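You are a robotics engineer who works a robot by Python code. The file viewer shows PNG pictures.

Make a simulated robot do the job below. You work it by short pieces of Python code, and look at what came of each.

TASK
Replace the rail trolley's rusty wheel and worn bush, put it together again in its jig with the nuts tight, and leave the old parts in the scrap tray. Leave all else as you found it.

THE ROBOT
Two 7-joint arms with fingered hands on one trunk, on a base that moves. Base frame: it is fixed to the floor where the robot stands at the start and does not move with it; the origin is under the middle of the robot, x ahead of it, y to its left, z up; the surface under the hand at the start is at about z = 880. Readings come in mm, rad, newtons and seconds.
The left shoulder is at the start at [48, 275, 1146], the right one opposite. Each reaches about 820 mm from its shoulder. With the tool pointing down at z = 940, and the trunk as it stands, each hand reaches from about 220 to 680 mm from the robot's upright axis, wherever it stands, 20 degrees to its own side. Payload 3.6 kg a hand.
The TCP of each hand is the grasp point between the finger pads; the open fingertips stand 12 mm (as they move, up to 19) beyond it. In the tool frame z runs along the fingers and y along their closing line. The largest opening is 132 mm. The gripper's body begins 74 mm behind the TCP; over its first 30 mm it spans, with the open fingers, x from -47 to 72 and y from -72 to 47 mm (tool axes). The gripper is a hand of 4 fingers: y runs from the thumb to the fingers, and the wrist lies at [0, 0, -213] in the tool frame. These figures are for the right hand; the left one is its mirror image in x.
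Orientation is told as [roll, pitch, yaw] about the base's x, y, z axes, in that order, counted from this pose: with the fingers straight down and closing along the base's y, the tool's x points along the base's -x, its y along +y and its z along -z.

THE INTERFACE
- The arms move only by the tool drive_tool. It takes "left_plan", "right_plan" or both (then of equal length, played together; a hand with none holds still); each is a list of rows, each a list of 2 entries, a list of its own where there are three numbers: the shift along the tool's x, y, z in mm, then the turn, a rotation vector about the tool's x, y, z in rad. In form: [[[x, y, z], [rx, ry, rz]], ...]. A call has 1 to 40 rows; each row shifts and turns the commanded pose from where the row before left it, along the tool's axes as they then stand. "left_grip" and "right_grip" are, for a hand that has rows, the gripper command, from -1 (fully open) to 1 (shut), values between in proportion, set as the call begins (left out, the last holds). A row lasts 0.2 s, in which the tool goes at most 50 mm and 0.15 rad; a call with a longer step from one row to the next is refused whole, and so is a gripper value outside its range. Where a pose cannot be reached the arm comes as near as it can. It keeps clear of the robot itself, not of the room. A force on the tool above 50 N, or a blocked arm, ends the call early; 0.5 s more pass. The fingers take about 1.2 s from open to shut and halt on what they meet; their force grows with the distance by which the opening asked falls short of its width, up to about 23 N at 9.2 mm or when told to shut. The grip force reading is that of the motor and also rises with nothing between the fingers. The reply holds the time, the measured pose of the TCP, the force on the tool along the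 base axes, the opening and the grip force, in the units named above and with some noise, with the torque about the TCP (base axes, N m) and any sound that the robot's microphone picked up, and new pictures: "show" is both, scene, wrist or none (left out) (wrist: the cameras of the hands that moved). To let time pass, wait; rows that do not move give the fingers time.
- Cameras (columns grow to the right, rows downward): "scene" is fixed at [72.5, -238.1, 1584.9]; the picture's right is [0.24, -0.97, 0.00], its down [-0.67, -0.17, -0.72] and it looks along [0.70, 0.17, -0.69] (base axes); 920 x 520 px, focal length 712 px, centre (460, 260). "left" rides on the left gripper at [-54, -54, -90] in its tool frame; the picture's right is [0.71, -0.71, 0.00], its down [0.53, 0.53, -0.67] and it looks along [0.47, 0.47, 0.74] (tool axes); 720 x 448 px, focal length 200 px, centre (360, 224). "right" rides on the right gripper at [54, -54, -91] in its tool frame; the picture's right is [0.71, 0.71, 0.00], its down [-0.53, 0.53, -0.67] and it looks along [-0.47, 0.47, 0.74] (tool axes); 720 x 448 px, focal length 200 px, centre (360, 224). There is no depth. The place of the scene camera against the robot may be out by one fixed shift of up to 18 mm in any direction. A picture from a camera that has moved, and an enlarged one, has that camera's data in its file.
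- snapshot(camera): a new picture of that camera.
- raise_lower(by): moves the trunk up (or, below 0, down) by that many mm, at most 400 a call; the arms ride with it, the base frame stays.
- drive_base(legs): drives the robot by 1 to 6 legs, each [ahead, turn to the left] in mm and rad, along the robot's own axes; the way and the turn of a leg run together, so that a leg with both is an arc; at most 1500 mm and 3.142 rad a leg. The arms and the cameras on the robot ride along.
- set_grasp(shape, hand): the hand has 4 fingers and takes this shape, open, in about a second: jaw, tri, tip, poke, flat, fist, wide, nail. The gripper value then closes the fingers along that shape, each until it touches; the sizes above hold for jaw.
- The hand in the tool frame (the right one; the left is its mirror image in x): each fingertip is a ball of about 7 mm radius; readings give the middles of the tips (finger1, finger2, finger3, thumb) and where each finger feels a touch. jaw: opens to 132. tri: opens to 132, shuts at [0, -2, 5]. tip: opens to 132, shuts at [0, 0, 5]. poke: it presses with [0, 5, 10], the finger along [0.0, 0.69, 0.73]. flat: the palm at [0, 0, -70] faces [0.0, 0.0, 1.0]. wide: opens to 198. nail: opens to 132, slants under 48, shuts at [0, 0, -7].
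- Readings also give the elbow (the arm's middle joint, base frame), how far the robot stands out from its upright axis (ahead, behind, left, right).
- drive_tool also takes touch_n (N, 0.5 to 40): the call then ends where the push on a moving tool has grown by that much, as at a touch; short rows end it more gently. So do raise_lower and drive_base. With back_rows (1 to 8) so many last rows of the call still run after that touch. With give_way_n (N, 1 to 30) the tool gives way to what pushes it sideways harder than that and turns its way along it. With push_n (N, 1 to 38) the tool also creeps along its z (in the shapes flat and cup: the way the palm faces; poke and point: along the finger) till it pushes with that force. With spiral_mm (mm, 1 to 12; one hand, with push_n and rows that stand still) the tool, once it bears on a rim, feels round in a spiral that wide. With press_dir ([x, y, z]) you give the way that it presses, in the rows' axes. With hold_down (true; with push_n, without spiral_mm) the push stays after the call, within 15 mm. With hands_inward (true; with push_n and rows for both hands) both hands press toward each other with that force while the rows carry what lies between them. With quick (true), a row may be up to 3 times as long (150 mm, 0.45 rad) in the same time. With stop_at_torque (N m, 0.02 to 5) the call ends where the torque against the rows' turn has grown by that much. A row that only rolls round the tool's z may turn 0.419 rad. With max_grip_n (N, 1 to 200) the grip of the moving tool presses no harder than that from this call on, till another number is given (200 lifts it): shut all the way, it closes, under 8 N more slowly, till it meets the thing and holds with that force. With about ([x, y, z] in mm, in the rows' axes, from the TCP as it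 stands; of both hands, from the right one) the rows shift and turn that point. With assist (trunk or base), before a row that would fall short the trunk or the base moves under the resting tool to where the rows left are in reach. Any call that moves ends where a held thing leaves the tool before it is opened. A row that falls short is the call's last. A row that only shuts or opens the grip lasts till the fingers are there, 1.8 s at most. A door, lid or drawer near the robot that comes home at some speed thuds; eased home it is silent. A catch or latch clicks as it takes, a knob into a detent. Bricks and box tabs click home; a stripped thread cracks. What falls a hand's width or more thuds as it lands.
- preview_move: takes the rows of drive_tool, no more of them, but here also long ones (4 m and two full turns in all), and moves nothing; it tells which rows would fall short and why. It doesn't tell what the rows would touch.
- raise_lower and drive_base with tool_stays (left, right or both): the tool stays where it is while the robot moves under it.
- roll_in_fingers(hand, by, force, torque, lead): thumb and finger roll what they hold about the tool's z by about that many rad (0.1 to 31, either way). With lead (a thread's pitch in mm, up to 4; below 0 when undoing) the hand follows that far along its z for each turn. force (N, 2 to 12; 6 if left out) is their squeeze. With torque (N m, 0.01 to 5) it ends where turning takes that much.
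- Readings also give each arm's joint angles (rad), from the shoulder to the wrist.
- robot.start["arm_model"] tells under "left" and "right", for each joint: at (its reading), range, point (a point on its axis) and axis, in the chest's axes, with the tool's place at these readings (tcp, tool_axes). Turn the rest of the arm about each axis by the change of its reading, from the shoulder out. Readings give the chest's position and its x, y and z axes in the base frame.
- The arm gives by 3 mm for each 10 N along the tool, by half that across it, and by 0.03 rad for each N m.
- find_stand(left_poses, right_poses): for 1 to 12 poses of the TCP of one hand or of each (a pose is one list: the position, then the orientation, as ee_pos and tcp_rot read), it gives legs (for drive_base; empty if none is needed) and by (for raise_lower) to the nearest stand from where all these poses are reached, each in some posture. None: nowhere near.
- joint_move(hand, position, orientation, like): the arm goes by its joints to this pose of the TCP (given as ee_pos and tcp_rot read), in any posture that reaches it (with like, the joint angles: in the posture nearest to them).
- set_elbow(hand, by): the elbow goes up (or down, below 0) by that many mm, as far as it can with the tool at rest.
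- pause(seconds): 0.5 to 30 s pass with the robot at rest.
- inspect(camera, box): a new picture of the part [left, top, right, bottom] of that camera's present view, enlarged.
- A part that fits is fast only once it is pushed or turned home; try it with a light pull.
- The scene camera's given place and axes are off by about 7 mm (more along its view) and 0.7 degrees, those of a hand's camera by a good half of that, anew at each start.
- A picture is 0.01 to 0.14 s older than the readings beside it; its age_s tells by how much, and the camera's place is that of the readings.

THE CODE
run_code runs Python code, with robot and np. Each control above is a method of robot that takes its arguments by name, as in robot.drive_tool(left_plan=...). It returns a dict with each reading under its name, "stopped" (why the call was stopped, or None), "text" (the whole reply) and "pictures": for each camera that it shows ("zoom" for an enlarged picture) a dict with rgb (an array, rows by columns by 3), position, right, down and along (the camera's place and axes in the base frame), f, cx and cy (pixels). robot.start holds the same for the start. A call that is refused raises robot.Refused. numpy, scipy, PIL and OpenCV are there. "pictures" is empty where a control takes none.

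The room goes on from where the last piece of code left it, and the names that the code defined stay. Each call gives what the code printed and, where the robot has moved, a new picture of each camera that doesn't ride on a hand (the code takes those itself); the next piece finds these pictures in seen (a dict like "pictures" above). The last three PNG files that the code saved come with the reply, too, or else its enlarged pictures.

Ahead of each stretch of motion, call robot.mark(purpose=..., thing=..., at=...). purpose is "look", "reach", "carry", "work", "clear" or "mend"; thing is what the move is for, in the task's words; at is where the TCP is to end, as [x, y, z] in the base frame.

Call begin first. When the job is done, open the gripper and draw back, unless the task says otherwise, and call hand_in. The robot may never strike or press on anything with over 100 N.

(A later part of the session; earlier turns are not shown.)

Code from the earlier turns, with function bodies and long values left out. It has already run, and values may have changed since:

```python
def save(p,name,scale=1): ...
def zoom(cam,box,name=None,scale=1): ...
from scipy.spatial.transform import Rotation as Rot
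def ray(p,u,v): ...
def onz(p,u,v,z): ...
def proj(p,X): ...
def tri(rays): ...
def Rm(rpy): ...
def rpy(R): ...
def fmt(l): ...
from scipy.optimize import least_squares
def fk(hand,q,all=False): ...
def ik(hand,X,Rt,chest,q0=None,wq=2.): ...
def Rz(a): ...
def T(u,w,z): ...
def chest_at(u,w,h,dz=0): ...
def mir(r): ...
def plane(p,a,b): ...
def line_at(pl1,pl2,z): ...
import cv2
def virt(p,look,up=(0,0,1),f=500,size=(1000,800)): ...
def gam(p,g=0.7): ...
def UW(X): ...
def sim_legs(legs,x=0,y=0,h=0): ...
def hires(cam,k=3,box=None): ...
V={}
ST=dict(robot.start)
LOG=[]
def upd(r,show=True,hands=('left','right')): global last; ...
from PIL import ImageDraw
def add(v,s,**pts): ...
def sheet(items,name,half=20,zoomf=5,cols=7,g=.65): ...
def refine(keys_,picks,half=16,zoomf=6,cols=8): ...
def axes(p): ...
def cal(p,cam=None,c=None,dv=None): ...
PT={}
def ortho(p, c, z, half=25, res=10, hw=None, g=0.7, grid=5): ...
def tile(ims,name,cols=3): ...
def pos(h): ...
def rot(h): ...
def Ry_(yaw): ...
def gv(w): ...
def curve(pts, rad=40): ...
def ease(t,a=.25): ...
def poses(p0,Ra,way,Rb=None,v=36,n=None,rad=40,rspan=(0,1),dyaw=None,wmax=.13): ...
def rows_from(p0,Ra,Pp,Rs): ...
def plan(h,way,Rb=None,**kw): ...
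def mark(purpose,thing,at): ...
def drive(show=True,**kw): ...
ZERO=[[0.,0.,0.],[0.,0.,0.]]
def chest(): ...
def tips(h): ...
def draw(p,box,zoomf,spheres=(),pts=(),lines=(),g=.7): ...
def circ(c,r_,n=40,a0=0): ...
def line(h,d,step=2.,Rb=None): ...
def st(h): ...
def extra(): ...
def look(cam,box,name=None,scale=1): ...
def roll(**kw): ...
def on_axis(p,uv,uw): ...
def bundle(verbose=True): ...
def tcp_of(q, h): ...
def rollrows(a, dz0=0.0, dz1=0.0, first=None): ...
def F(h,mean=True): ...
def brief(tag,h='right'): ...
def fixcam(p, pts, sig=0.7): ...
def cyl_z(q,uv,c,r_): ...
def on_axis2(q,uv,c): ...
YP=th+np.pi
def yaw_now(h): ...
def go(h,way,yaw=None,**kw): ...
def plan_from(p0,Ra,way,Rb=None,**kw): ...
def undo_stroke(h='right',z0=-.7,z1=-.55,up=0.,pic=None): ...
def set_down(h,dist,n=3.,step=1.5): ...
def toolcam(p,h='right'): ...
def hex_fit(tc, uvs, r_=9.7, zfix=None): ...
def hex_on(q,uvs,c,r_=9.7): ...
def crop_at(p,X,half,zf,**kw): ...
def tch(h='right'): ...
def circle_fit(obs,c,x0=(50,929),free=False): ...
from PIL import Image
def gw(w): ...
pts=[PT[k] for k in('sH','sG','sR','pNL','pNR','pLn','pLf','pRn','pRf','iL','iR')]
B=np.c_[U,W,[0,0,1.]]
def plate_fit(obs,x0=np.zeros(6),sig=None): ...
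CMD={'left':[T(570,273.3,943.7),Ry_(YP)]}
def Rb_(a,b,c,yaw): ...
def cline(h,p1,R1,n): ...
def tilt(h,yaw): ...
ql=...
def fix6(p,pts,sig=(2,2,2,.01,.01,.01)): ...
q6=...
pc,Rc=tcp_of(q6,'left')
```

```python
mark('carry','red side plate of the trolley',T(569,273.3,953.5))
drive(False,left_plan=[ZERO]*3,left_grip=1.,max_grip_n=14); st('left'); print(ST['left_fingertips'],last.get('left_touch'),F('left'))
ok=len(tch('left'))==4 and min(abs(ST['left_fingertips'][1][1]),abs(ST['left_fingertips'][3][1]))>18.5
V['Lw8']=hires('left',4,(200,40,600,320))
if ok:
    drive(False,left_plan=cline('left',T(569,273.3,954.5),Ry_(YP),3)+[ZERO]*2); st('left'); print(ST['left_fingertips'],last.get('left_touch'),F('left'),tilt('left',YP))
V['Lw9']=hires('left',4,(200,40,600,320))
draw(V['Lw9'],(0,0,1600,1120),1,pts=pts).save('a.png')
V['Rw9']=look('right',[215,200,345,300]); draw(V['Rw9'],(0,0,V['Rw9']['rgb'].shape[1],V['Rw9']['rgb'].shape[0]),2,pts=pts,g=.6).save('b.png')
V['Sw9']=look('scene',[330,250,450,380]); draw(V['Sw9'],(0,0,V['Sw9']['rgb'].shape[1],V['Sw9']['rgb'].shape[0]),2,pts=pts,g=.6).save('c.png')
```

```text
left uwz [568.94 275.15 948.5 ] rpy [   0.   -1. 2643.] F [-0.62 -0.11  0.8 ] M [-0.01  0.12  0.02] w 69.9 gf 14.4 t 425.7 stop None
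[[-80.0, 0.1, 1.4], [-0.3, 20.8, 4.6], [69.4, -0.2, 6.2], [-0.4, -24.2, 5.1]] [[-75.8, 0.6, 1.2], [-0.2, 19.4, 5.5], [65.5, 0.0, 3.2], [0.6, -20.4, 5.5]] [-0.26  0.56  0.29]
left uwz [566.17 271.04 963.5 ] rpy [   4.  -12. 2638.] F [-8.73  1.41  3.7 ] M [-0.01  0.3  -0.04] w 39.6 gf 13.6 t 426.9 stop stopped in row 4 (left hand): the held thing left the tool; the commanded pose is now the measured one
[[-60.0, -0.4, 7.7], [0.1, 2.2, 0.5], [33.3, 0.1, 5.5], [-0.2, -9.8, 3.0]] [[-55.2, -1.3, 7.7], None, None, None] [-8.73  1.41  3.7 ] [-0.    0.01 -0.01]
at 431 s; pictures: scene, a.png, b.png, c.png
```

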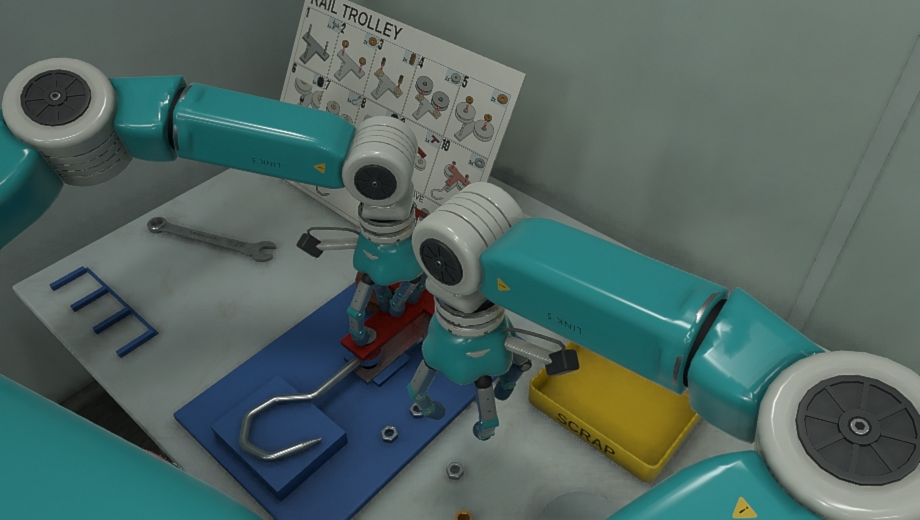

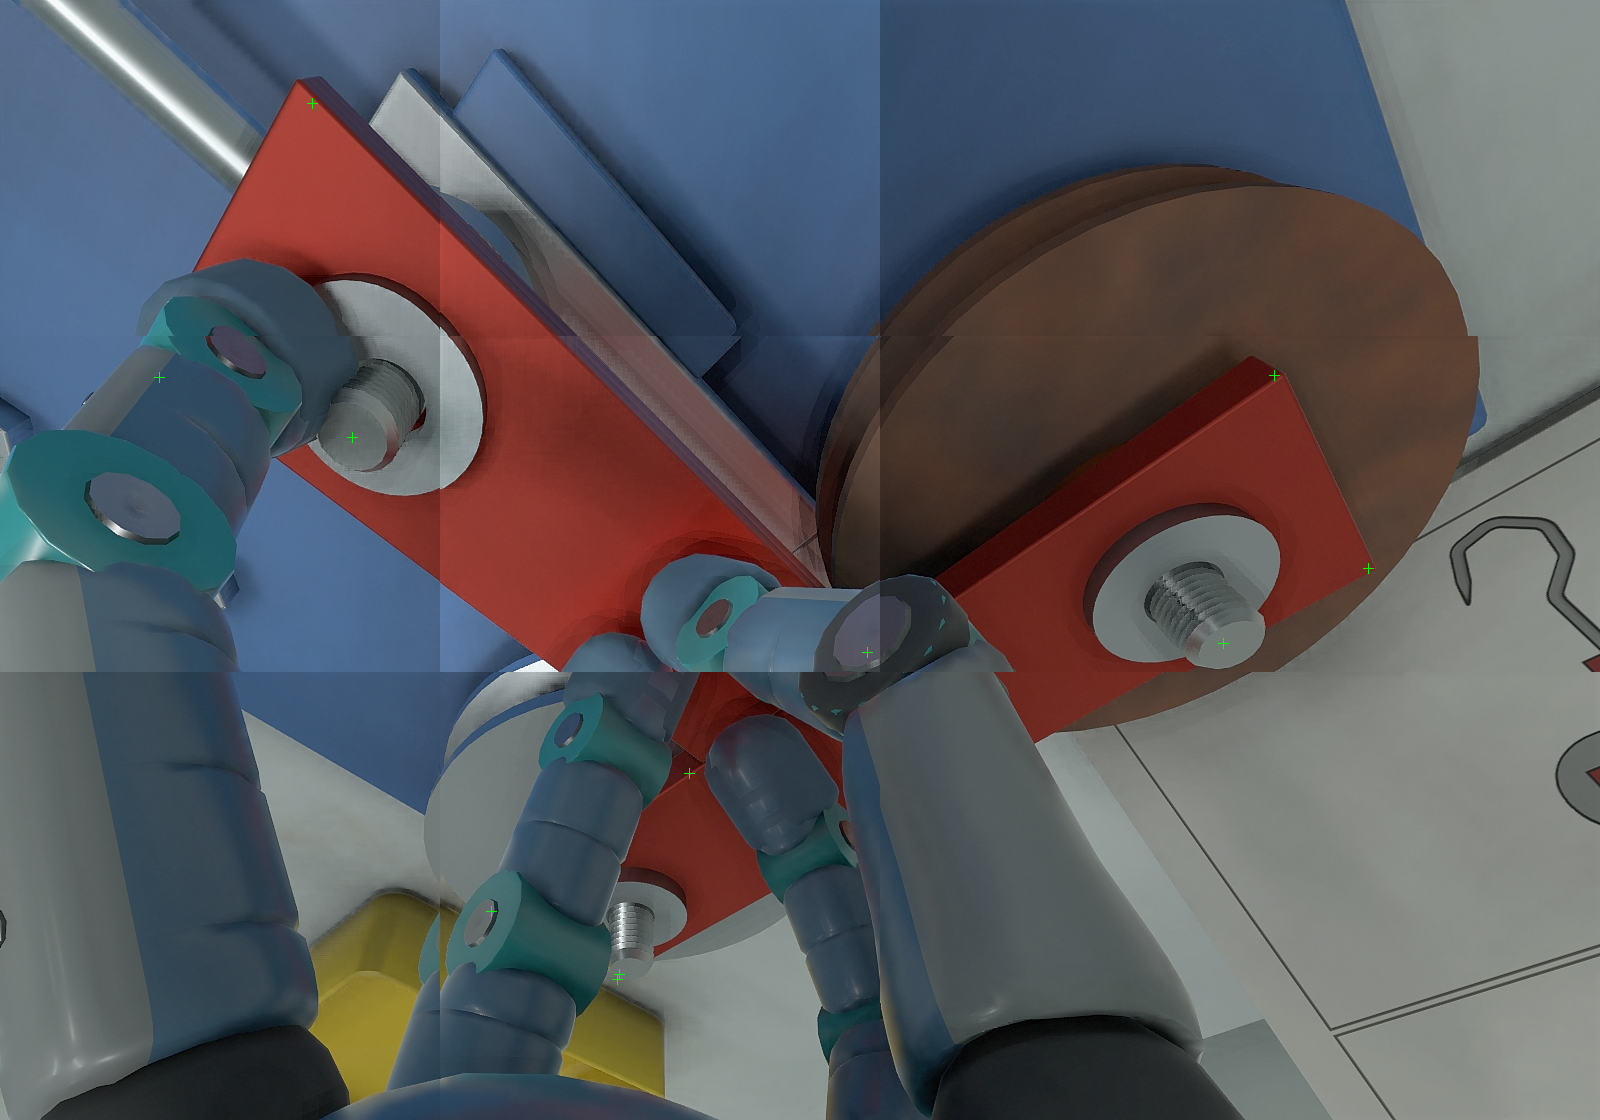

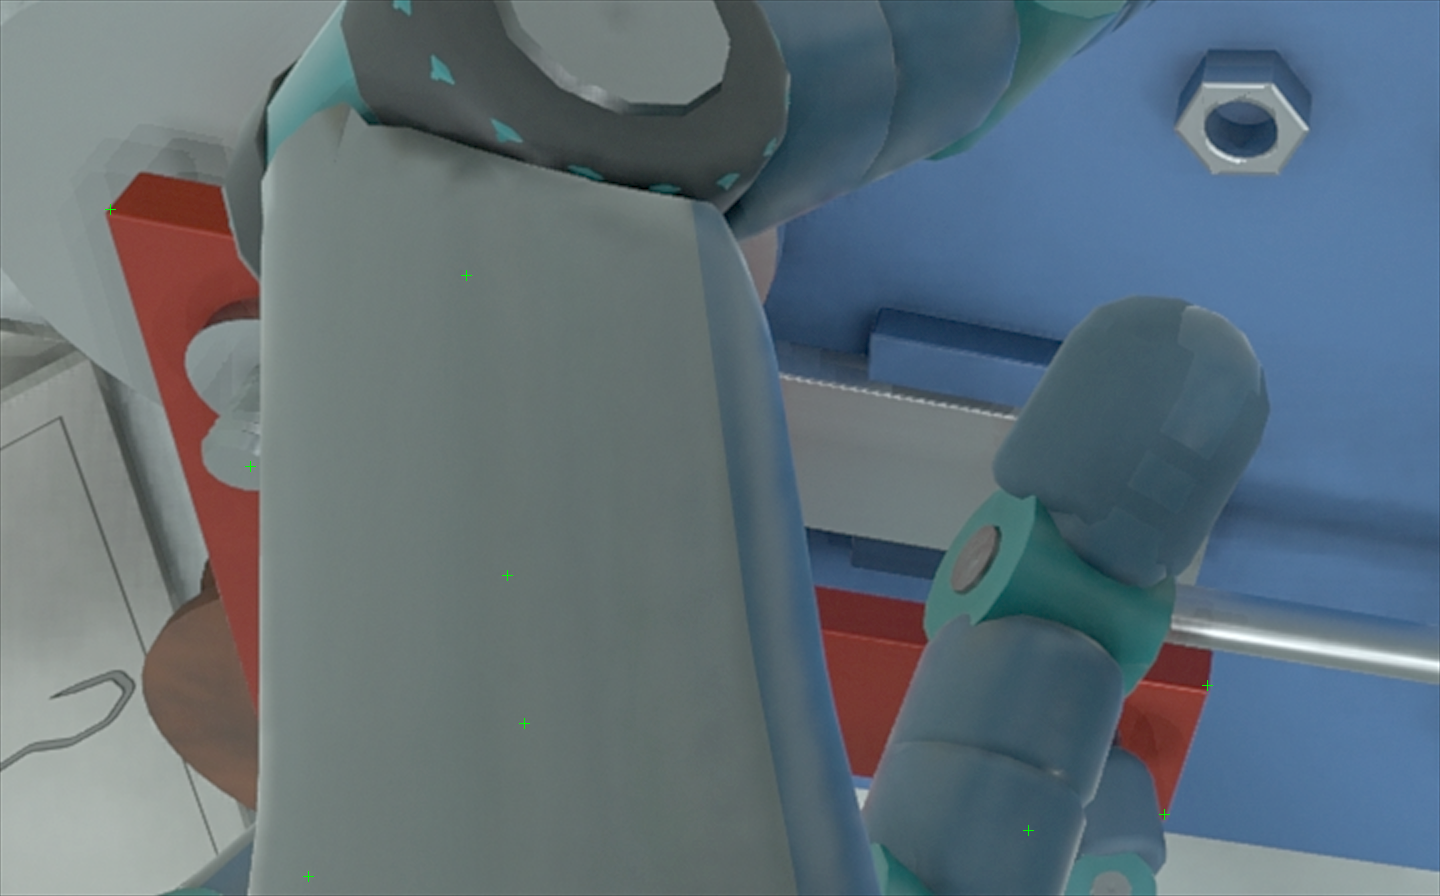

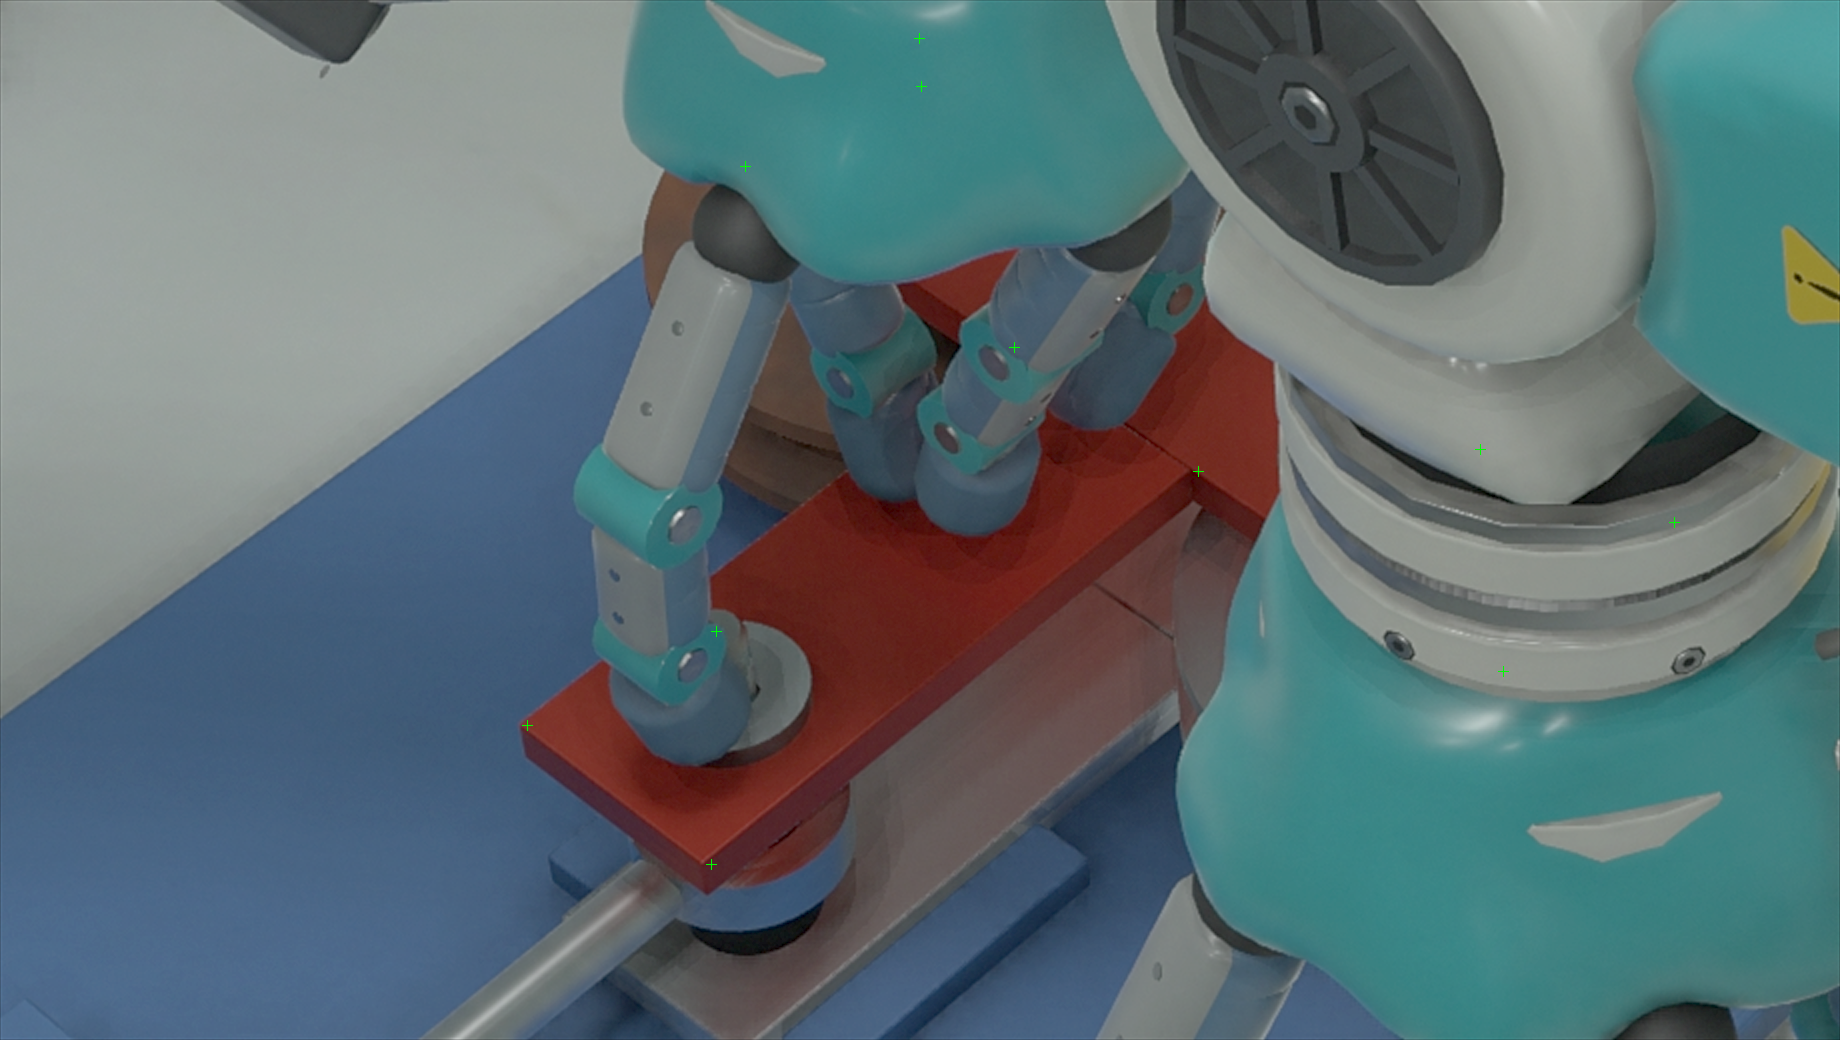

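```python
q6=fix6(V['Lw6'],[(PT['sH'],(260,480)),(PT['sG'],(593,1037)),(PT['sR'],(1257,700)),(PT['pNL'],(207,82)),(PT['pNR'],(54,401)),(PT['iL'],(860,698)),(PT['iR'],(668,825)),(PT['pLn'],(1320,400)),(PT['pLf'],(1411,610))])
pc,Rc=tcp_of(q6,'left'); print('tcp by cam 6',UW(pc),B.T@Rot.from_matrix(Rc@Ry_(YP).T).as_rotvec()*1000,q6['res'])
def tooldraw(p,h,tips,touch,box,zf):
    q=toolcam(p,h); x0,y0,x1,y1=box
    A=np.array([[zf,0,-zf*x0+.5*zf-.5],[0,zf,-zf*y0+.5*zf-.5]])
    im=cv2.warpAffine(np.asarray(p['rgb']).astype(np.uint8),A,(int((x1-x0)*zf),int((y1-y0)*zf)),flags=cv2.INTER_CUBIC)
    im=Image.fromarray((255*(im/255.)**.6).astype(np.uint8)); dr=ImageDraw.Draw(im)
    to=lambda X:tuple((proj(q,np.array(X,float))-[x0,y0])*zf)
    for c in tips:
        c=np.array(c,float); d=c-q['position'];d/=np.linalg.norm(d);a=np.cross(d,[0,0,1.]);a/=np.linalg.norm(a);b=np.cross(d,a)
        dr.line([to(c+7*(a*np.cos(t)+b*np.sin(t))) for t in np.linspace(0,2*np.pi,40)],fill=(255,255,0))
    for X in touch:
        if X: x,y=to(X);dr.line([x-5,y,x+5,y],fill=(0,255,0));dr.line([x,y-5,x,y+5],fill=(0,255,0))
    return im
l=LOG[-2]
tooldraw(V['Lw8'],'left',l['left_fingertips'],l['left_touch'],(0,0,1100,1120),1.2).save('a.png')
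print(last['text'])
```

```text
tcp by cam 6 [569.02 271.66 946.31] [-0.98 -1.02 -1.42] [ 0.46 -0.49  0.05 -0.14  0.2  -0.12 -0.09  0.31 -0.36  0.06 -0.03  0.2  -0.19 -0.07 -0.14  0.12  0.12  0.05]
time_s: 426.9
left_ee_pos: [626.9, -31.7, 963.5]
left_tcp_rot: [0.004, -0.012, 2.638]
left_force: [-7.0, 5.4, 3.7]
left_moment: [0.14, 0.27, -0.04]
left_grip_width: 39.6
left_finger_force: 13.6
left_shape: wide
left_fingertips: [[-60.0, -0.4, 7.7], [0.1, 2.2, 0.5], [33.3, 0.1, 5.5], [-0.2, -9.8, 3.0]]
left_touch: [[-55.2, -1.3, 7.7], -, -, -]
left_joint angles: [1.918, 0.298, -1.625, 1.161, -1.136, 1.372, 2.47]
left_elbow: [555.6, 245.9, 1224.6]
right_ee_pos: [484.2, -154.0, 1009.7]
right_tcp_rot: [0.0, -0.002, 0.556]
right_force: [0.2, 0.7, 0.5]
right_moment: [0.02, -0.03, 0.0]
right_grip_width: 50.0
right_finger_force: 0.0
right_shape: jaw
right_fingertips: [[32.2, -0.1, 5.1], [0.3, 32.5, 4.6], [-31.8, 0.0, 5.0], [-0.7, -32.2, 5.3]]
right_joint angles: [1.765, 1.136, -1.386, 2.138, -1.253, 1.471, 2.131]
right_elbow: [332.9, -401.5, 1244.5]
left joints allow a turn about the tool's z of: [5.411, -0.524]
trunk travel left (down, up): [-396.0, 279.0]
robot x, y, heading: [171.8, 116.4, -0.234]
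stands out: [542.0, 253.0, 346.0, 531.0]
chest position: [177.4, 113.8, 1119.1]
chest axes: [[0.9716, -0.2335, -0.0396], [0.2337, 0.9723, -0.0003], [0.0386, -0.009, 0.9992]]
stopped in row 4 (left hand): the held thing left the tool; the commanded pose is now the measured one
at 431 s; pictures: a.png
```

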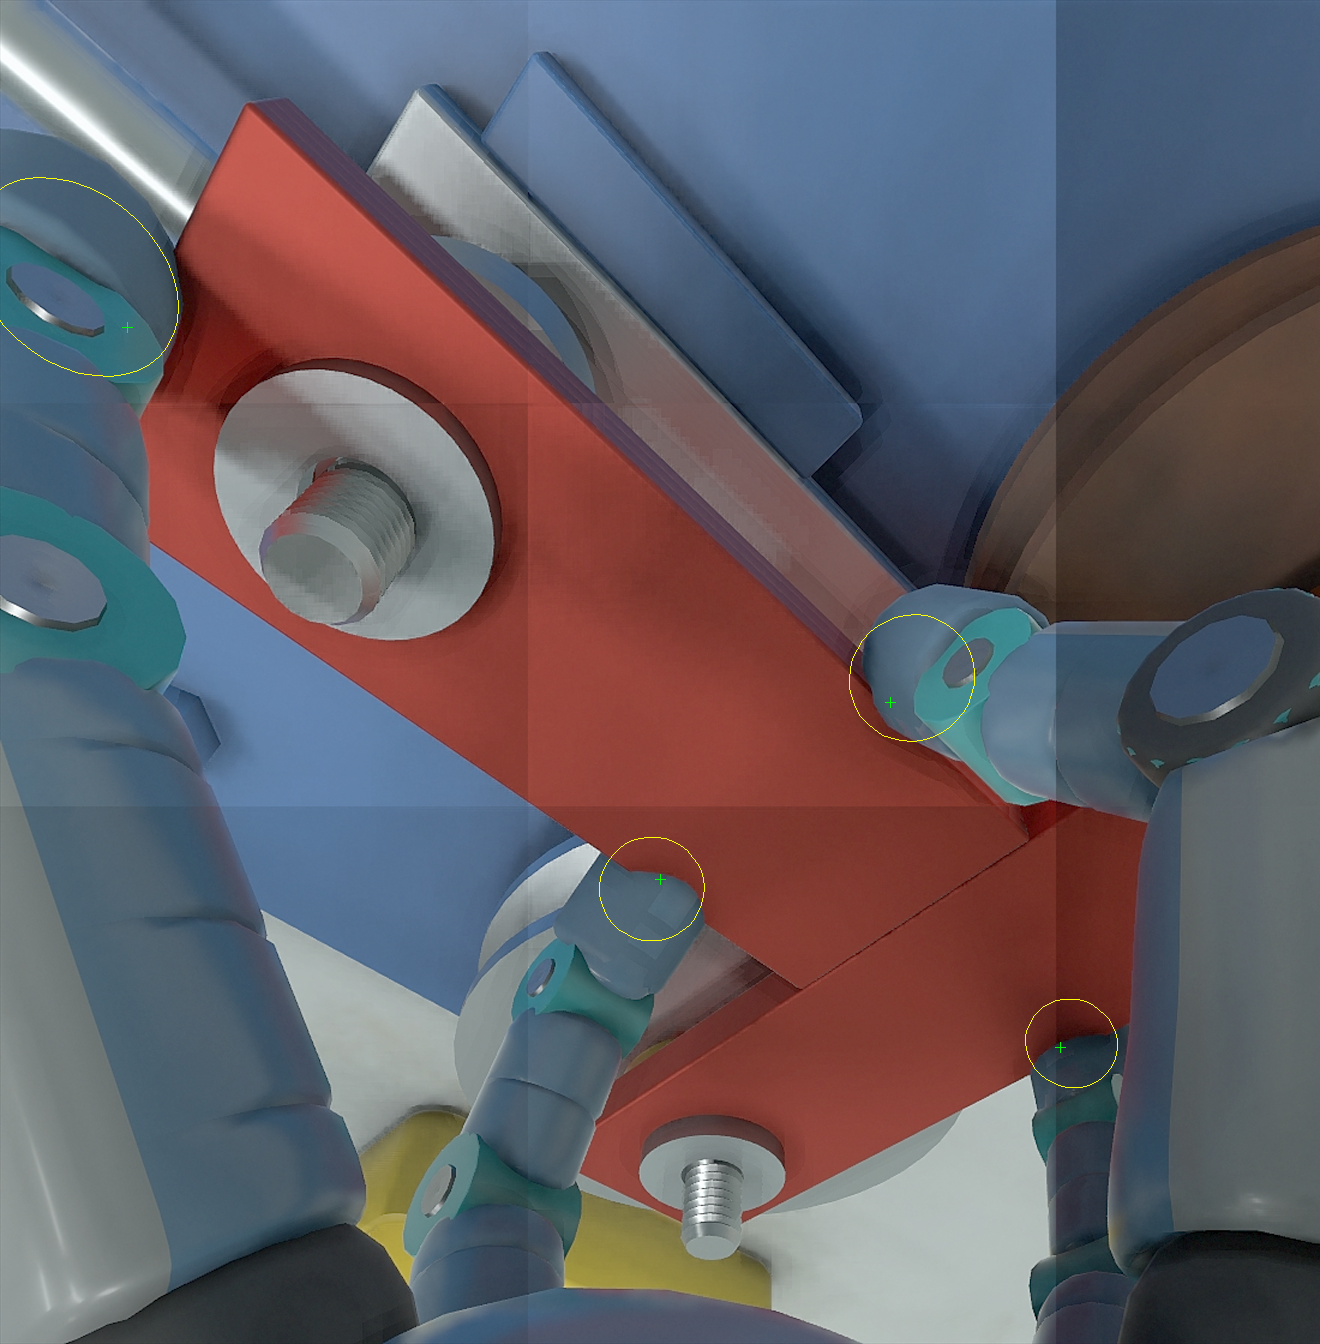

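```python
tgt=T(566,273.3,944.2)
mark('mend','red side plate of the trolley',tgt)
upd(robot.set_grasp(shape='wide',hand='left'),False); st('left'); print(ST['left_fingertips'],tilt('left',YP))
def cmd_pose(h):
    pv=robot.preview_move(**{h+'_plan':[ZERO]})
    X=np.array([v for k,v in pv.items() if 'fingertips' in k][0]); tp=np.array(ST[h+'_fingertips'],float)
    R_,_=Rot.align_vectors(X-X.mean(0),tp-tp.mean(0)); R_=R_.as_matrix()
    return X.mean(0)-R_@tp.mean(0),R_
pc,Rc=cmd_pose('left'); print('cmd',UW(pc),B.T@Rot.from_matrix(Rc@Ry_(YP).T).as_rotvec()*1000)
```

```text
left uwz [569.11 272.74 959.5 ] rpy [   3.    1. 2644.] F [-0.23  0.22  0.4 ] M [0.01 0.   0.01] w 192.6 gf 0.1 t 431.4 stop None
[[-104.0, -0.1, -16.7], [0.4, 98.1, -12.6], [100.8, -0.1, -14.2], [0.6, -103.5, -17.1]] [-0. -0. -0.]
cmd [570.67 273.08 960.36] [-2.64 -2.43  0.87]
at 431 s; pictures: scene
```

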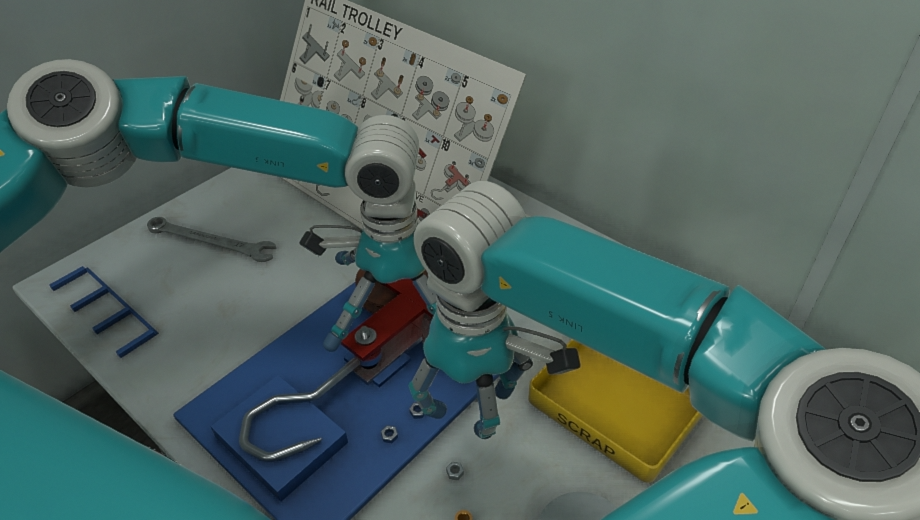

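```python
CMD['left']=[T(570.2,273,960.1),Ry_(YP)]
drive(False,left_plan=cline('left',tgt,Ry_(YP),4)+[ZERO],left_grip=gw(160)); st('left'); print(ST['left_fingertips'],tch('left'),tilt('left',YP)*1000)
V['Lx1']=hires('left',4,(200,40,600,320))
draw(V['Lx1'],(0,0,1600,1120),1,pts=pts).save('a.png')
```

```text
left uwz [565.43 274.5  943.7 ] rpy [   4.    1. 2644.] F [-0.55  0.38  0.7 ] M [0. 0. 0.] w 162.6 gf 7.0 t 432.9 stop None
[[-89.1, 0.2, -5.1], [-0.2, 86.1, -2.6], [88.8, 0.5, -4.6], [-0.4, -87.4, -2.9]] [] [-4.   -1.   -0.59]
at 433 s; pictures: scene, a.png
```

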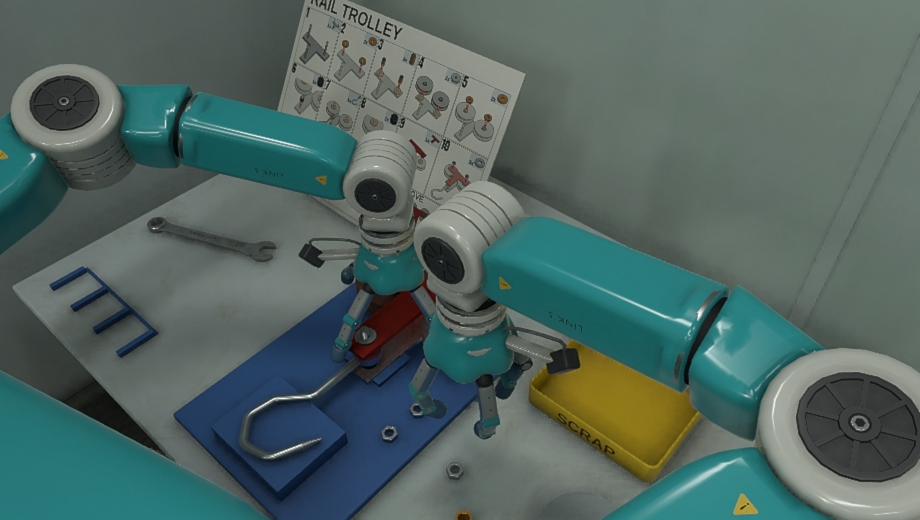

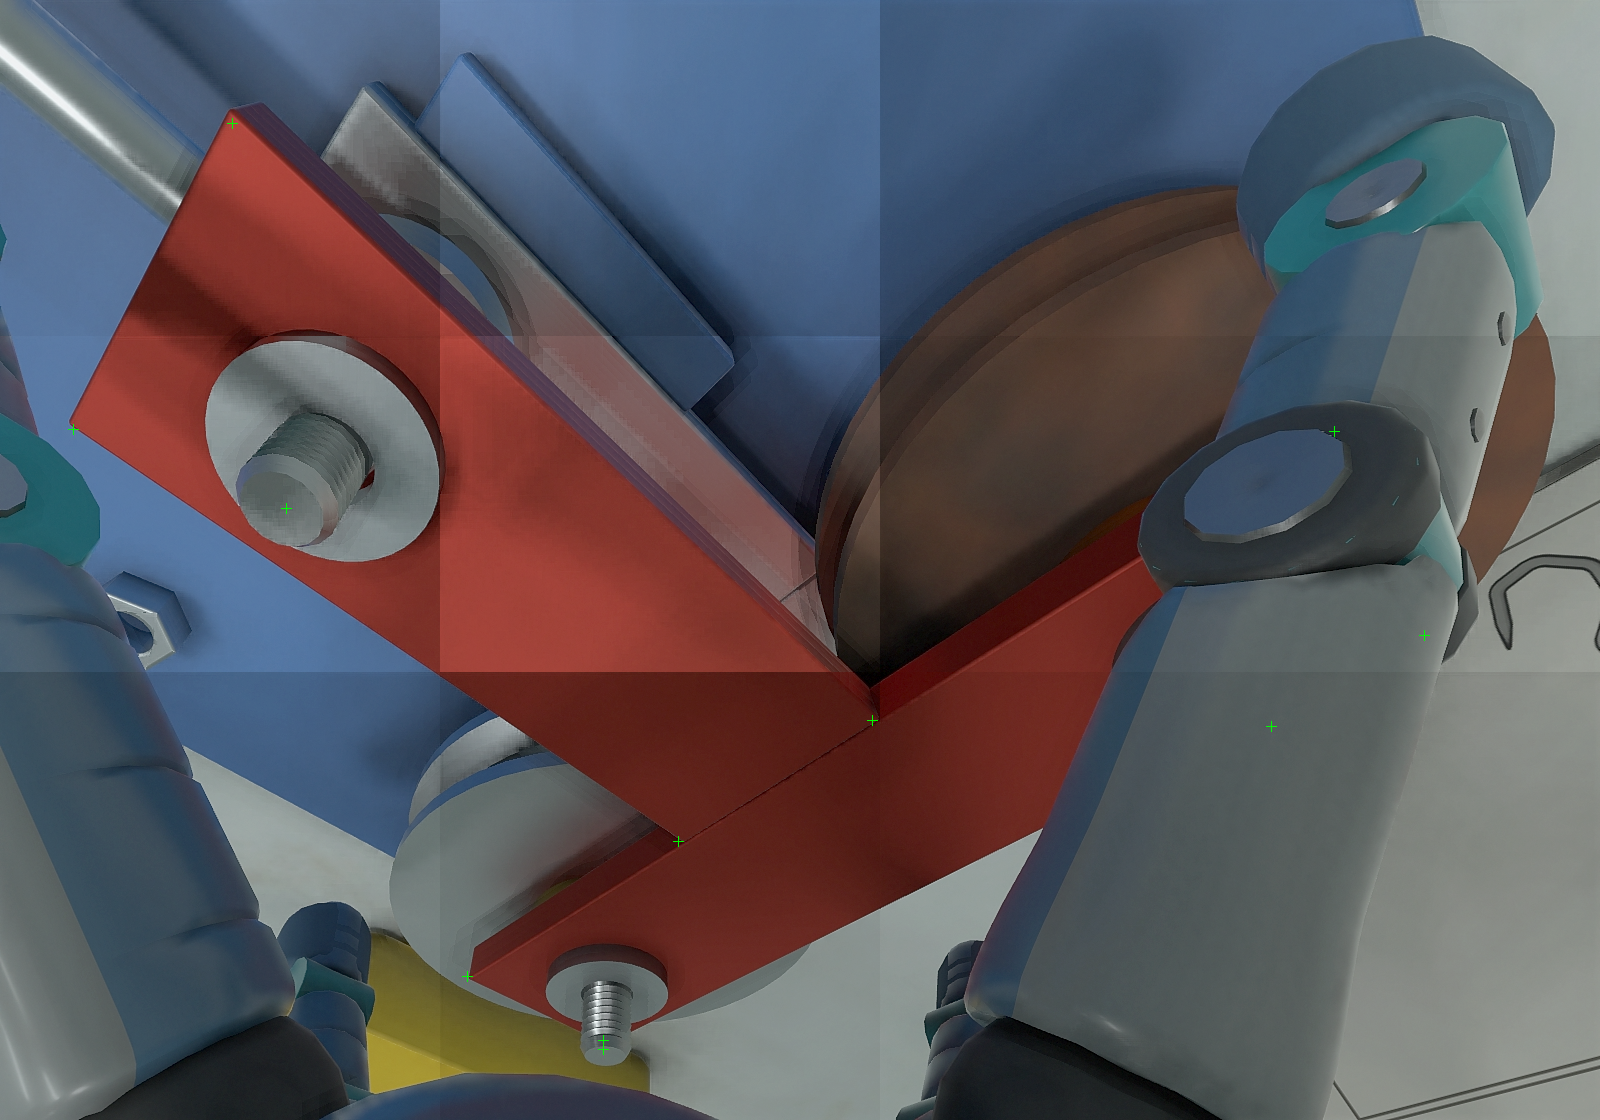

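```python
q6=fix6(V['Lx1'],[(PT['sH'],(284,504)),(PT['sG'],(605,1051)),(PT['pNL'],(233,108)),(PT['pNR'],(69,422)),(PT['iL'],(879,717)),(PT['iR'],(680,839)),(PT['pRn'],(470,978))])
pc,Rc=tcp_of(q6,'left'); print('tcp by cam 6',UW(pc),B.T@Rot.from_matrix(Rc@Ry_(YP).T).as_rotvec()*1000,q6['res'])
mark('reach','red side plate of the trolley',tgt)
def rep(h='left'): st(h); print('  ',ST[h+'_fingertips'],last.get(h+'_touch'),F(h))
drive(False,left_plan=[ZERO]*2,left_grip=1.,max_grip_n=5); rep()
for i in range(6):
    if len(tch('left'))==4 and ST['left_finger_force']>3: break
    upd(robot.pause(seconds=.6),False); rep()
V['Lx2']=hires('left',4,(200,40,600,320))
tooldraw(V['Lx2'],'left',ST['left_fingertips'],last.get('left_touch') or [],(0,0,1100,1120),1.2).save('a.png')
V['Sx2']=look('scene',[330,250,450,380]); draw(V['Sx2'],(0,0,V['Sx2']['rgb'].shape[1],V['Sx2']['rgb'].shape[0]),2,pts=pts,g=.6).save('c.png')
```

```text
tcp by cam 6 [566.12 270.97 944.01] [-2.93 -2.08 -0.68] [ 0.29 -0.29  0.18 -0.01 -0.3   0.05  0.08  0.09 -0.15  0.08  0.28  0.26 -0.32 -0.18]
left uwz [565.38 274.59 943.8 ] rpy [   4.    3. 2643.] F [-0.16 -0.54  1.  ] M [-0.   -0.04 -0.06] w 85.6 gf 0.0 t 438.6 stop None
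   [[-76.9, 0.4, 3.3], [0.4, 22.4, 5.4], [73.0, 0.1, 5.3], [-0.5, -44.0, 4.8]] None [-0.29 -0.5  -0.04]
left uwz [565.11 274.67 944.1 ] rpy [   4.    1. 2644.] F [ 0.72 -1.54  0.7 ] M [-0.01  0.   -0.01] w 78.3 gf 0.1 t 439.2 stop None
   [[-78.9, 0.3, 1.6], [0.9, 21.5, 4.9], [75.9, 0.1, 3.8], [0.9, -33.2, 4.6]] None [-0.24 -0.57  0.33]
left uwz [565.01 274.84 944.  ] rpy [   3.    1. 2644.] F [ 0.92  0.61 -0.3 ] M [ 0.01 -0.02  0.02] w 69.3 gf 3.1 t 439.8 stop None
   [[-78.9, 0.3, 1.6], [-0.8, 21.9, 6.1], [75.9, 0.1, 3.8], [0.4, -25.4, 4.3]] [None, [-0.7, 18.7, 6.2], None, [-0.3, -20.4, 4.8]] [-0.04 -0.24  0.55]
left uwz [565.59 273.57 946.6 ] rpy [   3.    7. 2642.] F [-1.17 -1.2   3.6 ] M [ 0.13 -0.43  0.05] w 69.3 gf 4.6 t 440.4 stop None
   [[-74.7, -0.3, 3.7], [-0.3, 21.4, 4.3], [71.8, 0.6, 5.5], [-0.2, -23.8, 3.6]] None [-0.35 -0.28  1.92]
left uwz [566.13 272.38 945.3 ] rpy [   3.    9. 2642.] F [-0.54 -1.32  1.3 ] M [-0.01 -0.   -0.05] w 68.4 gf 5.9 t 441.0 stop None
   [[-74.7, -0.3, 3.7], [-0.3, 21.4, 4.3], [71.8, 0.6, 5.5], [0.1, -24.8, 4.4]] [[-71.8, 0.1, -1.5], [-0.1, 19.1, 5.1], [70.1, 0.2, 0.6], [-0.3, -21.3, 5.2]] [-0.68 -0.61  2.66]
at 441 s; pictures: scene, a.png, c.png
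```

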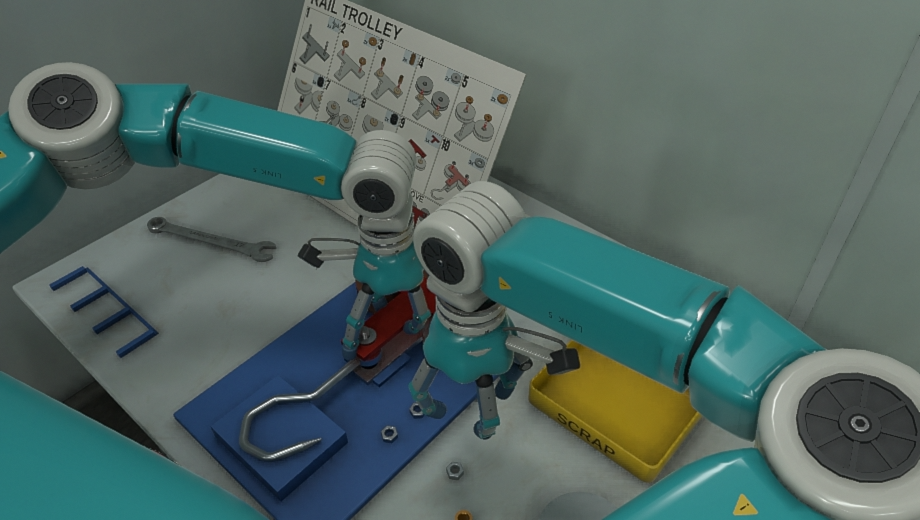

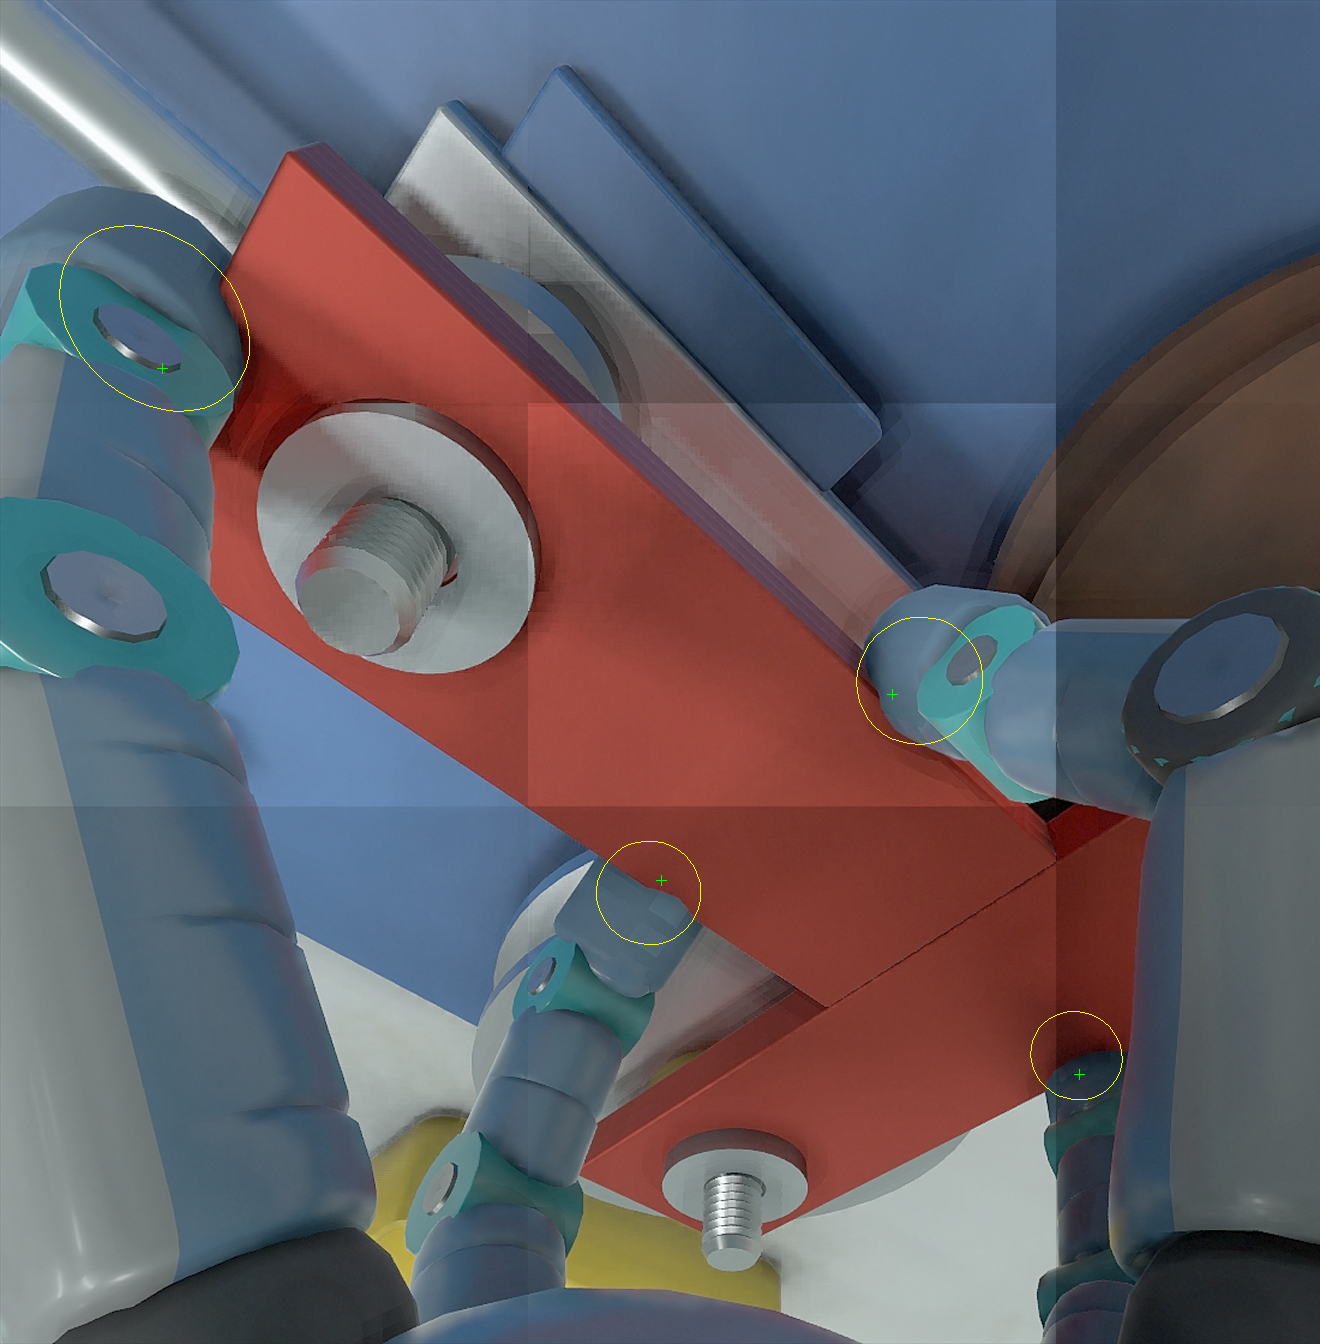

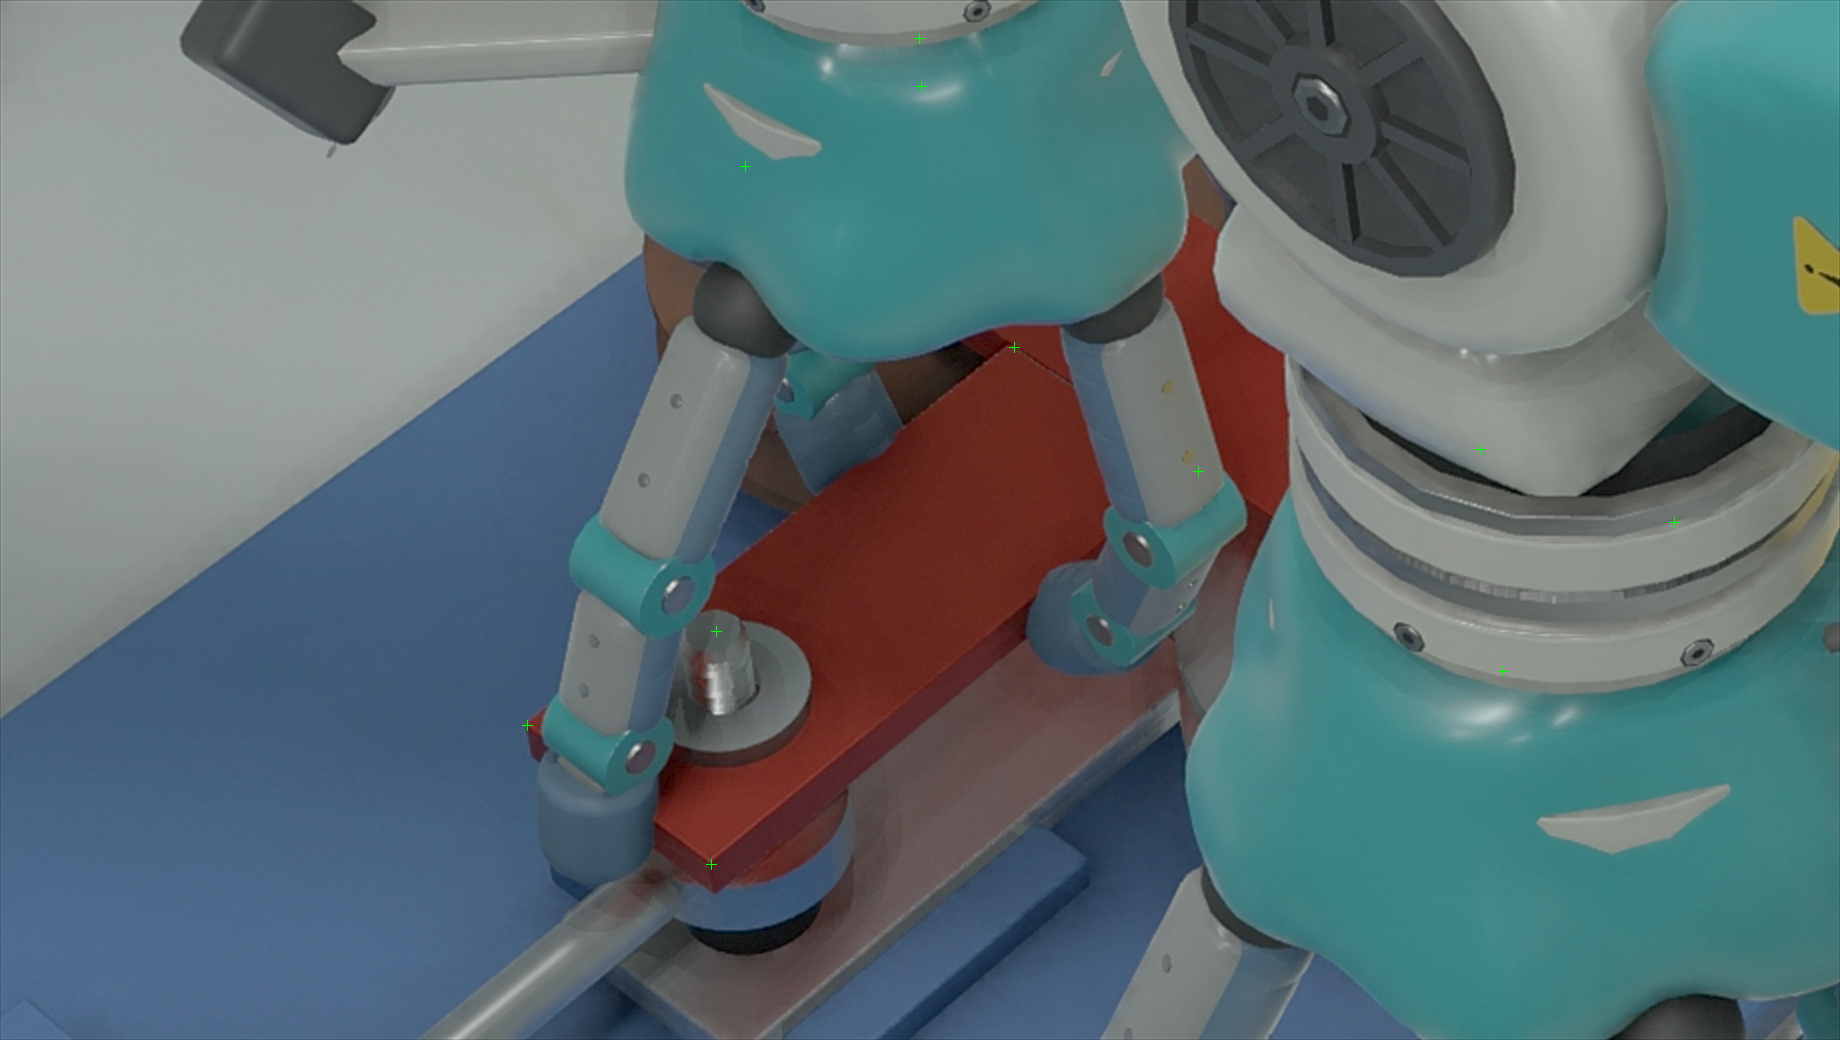

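```python
mark('carry','red side plate of the trolley',T(566,272.8,951))
drive(False,left_plan=[ZERO]*3,left_grip=1.,max_grip_n=15); rep()
def good(h='left'):
    tp=np.array(ST[h+'_fingertips']); tc=last.get(h+'_touch') or [None]*4
    return min(tp[1,1],-tp[3,1])>16 and all(t is None or t[2]<2.5 for t in (tc[0],tc[2]))
for k in range(2):
    if not good(): break
    drive(False,left_plan=cline('left',CMD['left'][0]+T(0,-.2,3.3),Ry_(YP),3)+[ZERO]); rep()
V['Lx3']=hires('left',4,(200,40,600,320))
draw(V['Lx3'],(0,0,1600,1120),1,pts=pts).save('a.png')
V['Rx3']=look('right',[215,200,345,300]); draw(V['Rx3'],(0,0,V['Rx3']['rgb'].shape[1],V['Rx3']['rgb'].shape[0]),2,pts=pts,g=.6).save('b.png')
V['Sx3']=look('scene',[330,250,450,380]); draw(V['Sx3'],(0,0,V['Sx3']['rgb'].shape[1],V['Sx3']['rgb'].shape[0]),2,pts=pts,g=.6).save('c.png')
```

```text
left uwz [566.   273.45 946.5 ] rpy [   3.    7. 2642.] F [-2.17  0.64  6.6 ] M [ 0.33 -0.51 -0.11] w 68.2 gf 15.3 t 441.7 stop None
   [[-72.2, 0.2, 3.3], [-0.3, 19.6, 3.8], [71.2, -0.7, 6.4], [-0.1, -23.5, 3.0]] None [-0.63 -0.69  3.6 ]
left uwz [566.65 272.66 948.9 ] rpy [   2.    7. 2642.] F [-2.19  0.06  5.4 ] M [ 0.27 -0.51 -0.12] w 67.8 gf 15.6 t 442.7 stop None
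   [[-72.2, 0.2, 3.3], [-0.3, 19.6, 3.8], [71.2, -0.7, 6.4], [-0.1, -23.5, 3.0]] None [-2.19  0.06  5.4 ]
left uwz [562.1  272.24 960.2 ] rpy [   2.    7. 2642.] F [-12.16  -0.23   1.8 ] M [0.05 0.2  0.01] w 36.4 gf 15.1 t 443.5 stop stopped in row 2 (left hand): the held thing left the tool; the commanded pose is now the measured one
   [[-55.9, -0.2, 6.8], [0.4, -3.9, -2.9], [29.0, 0.0, 6.2], [-0.2, -14.3, 3.6]] None [-12.16  -0.23   1.8 ]
at 447 s; pictures: scene, a.png, b.png, c.png
```

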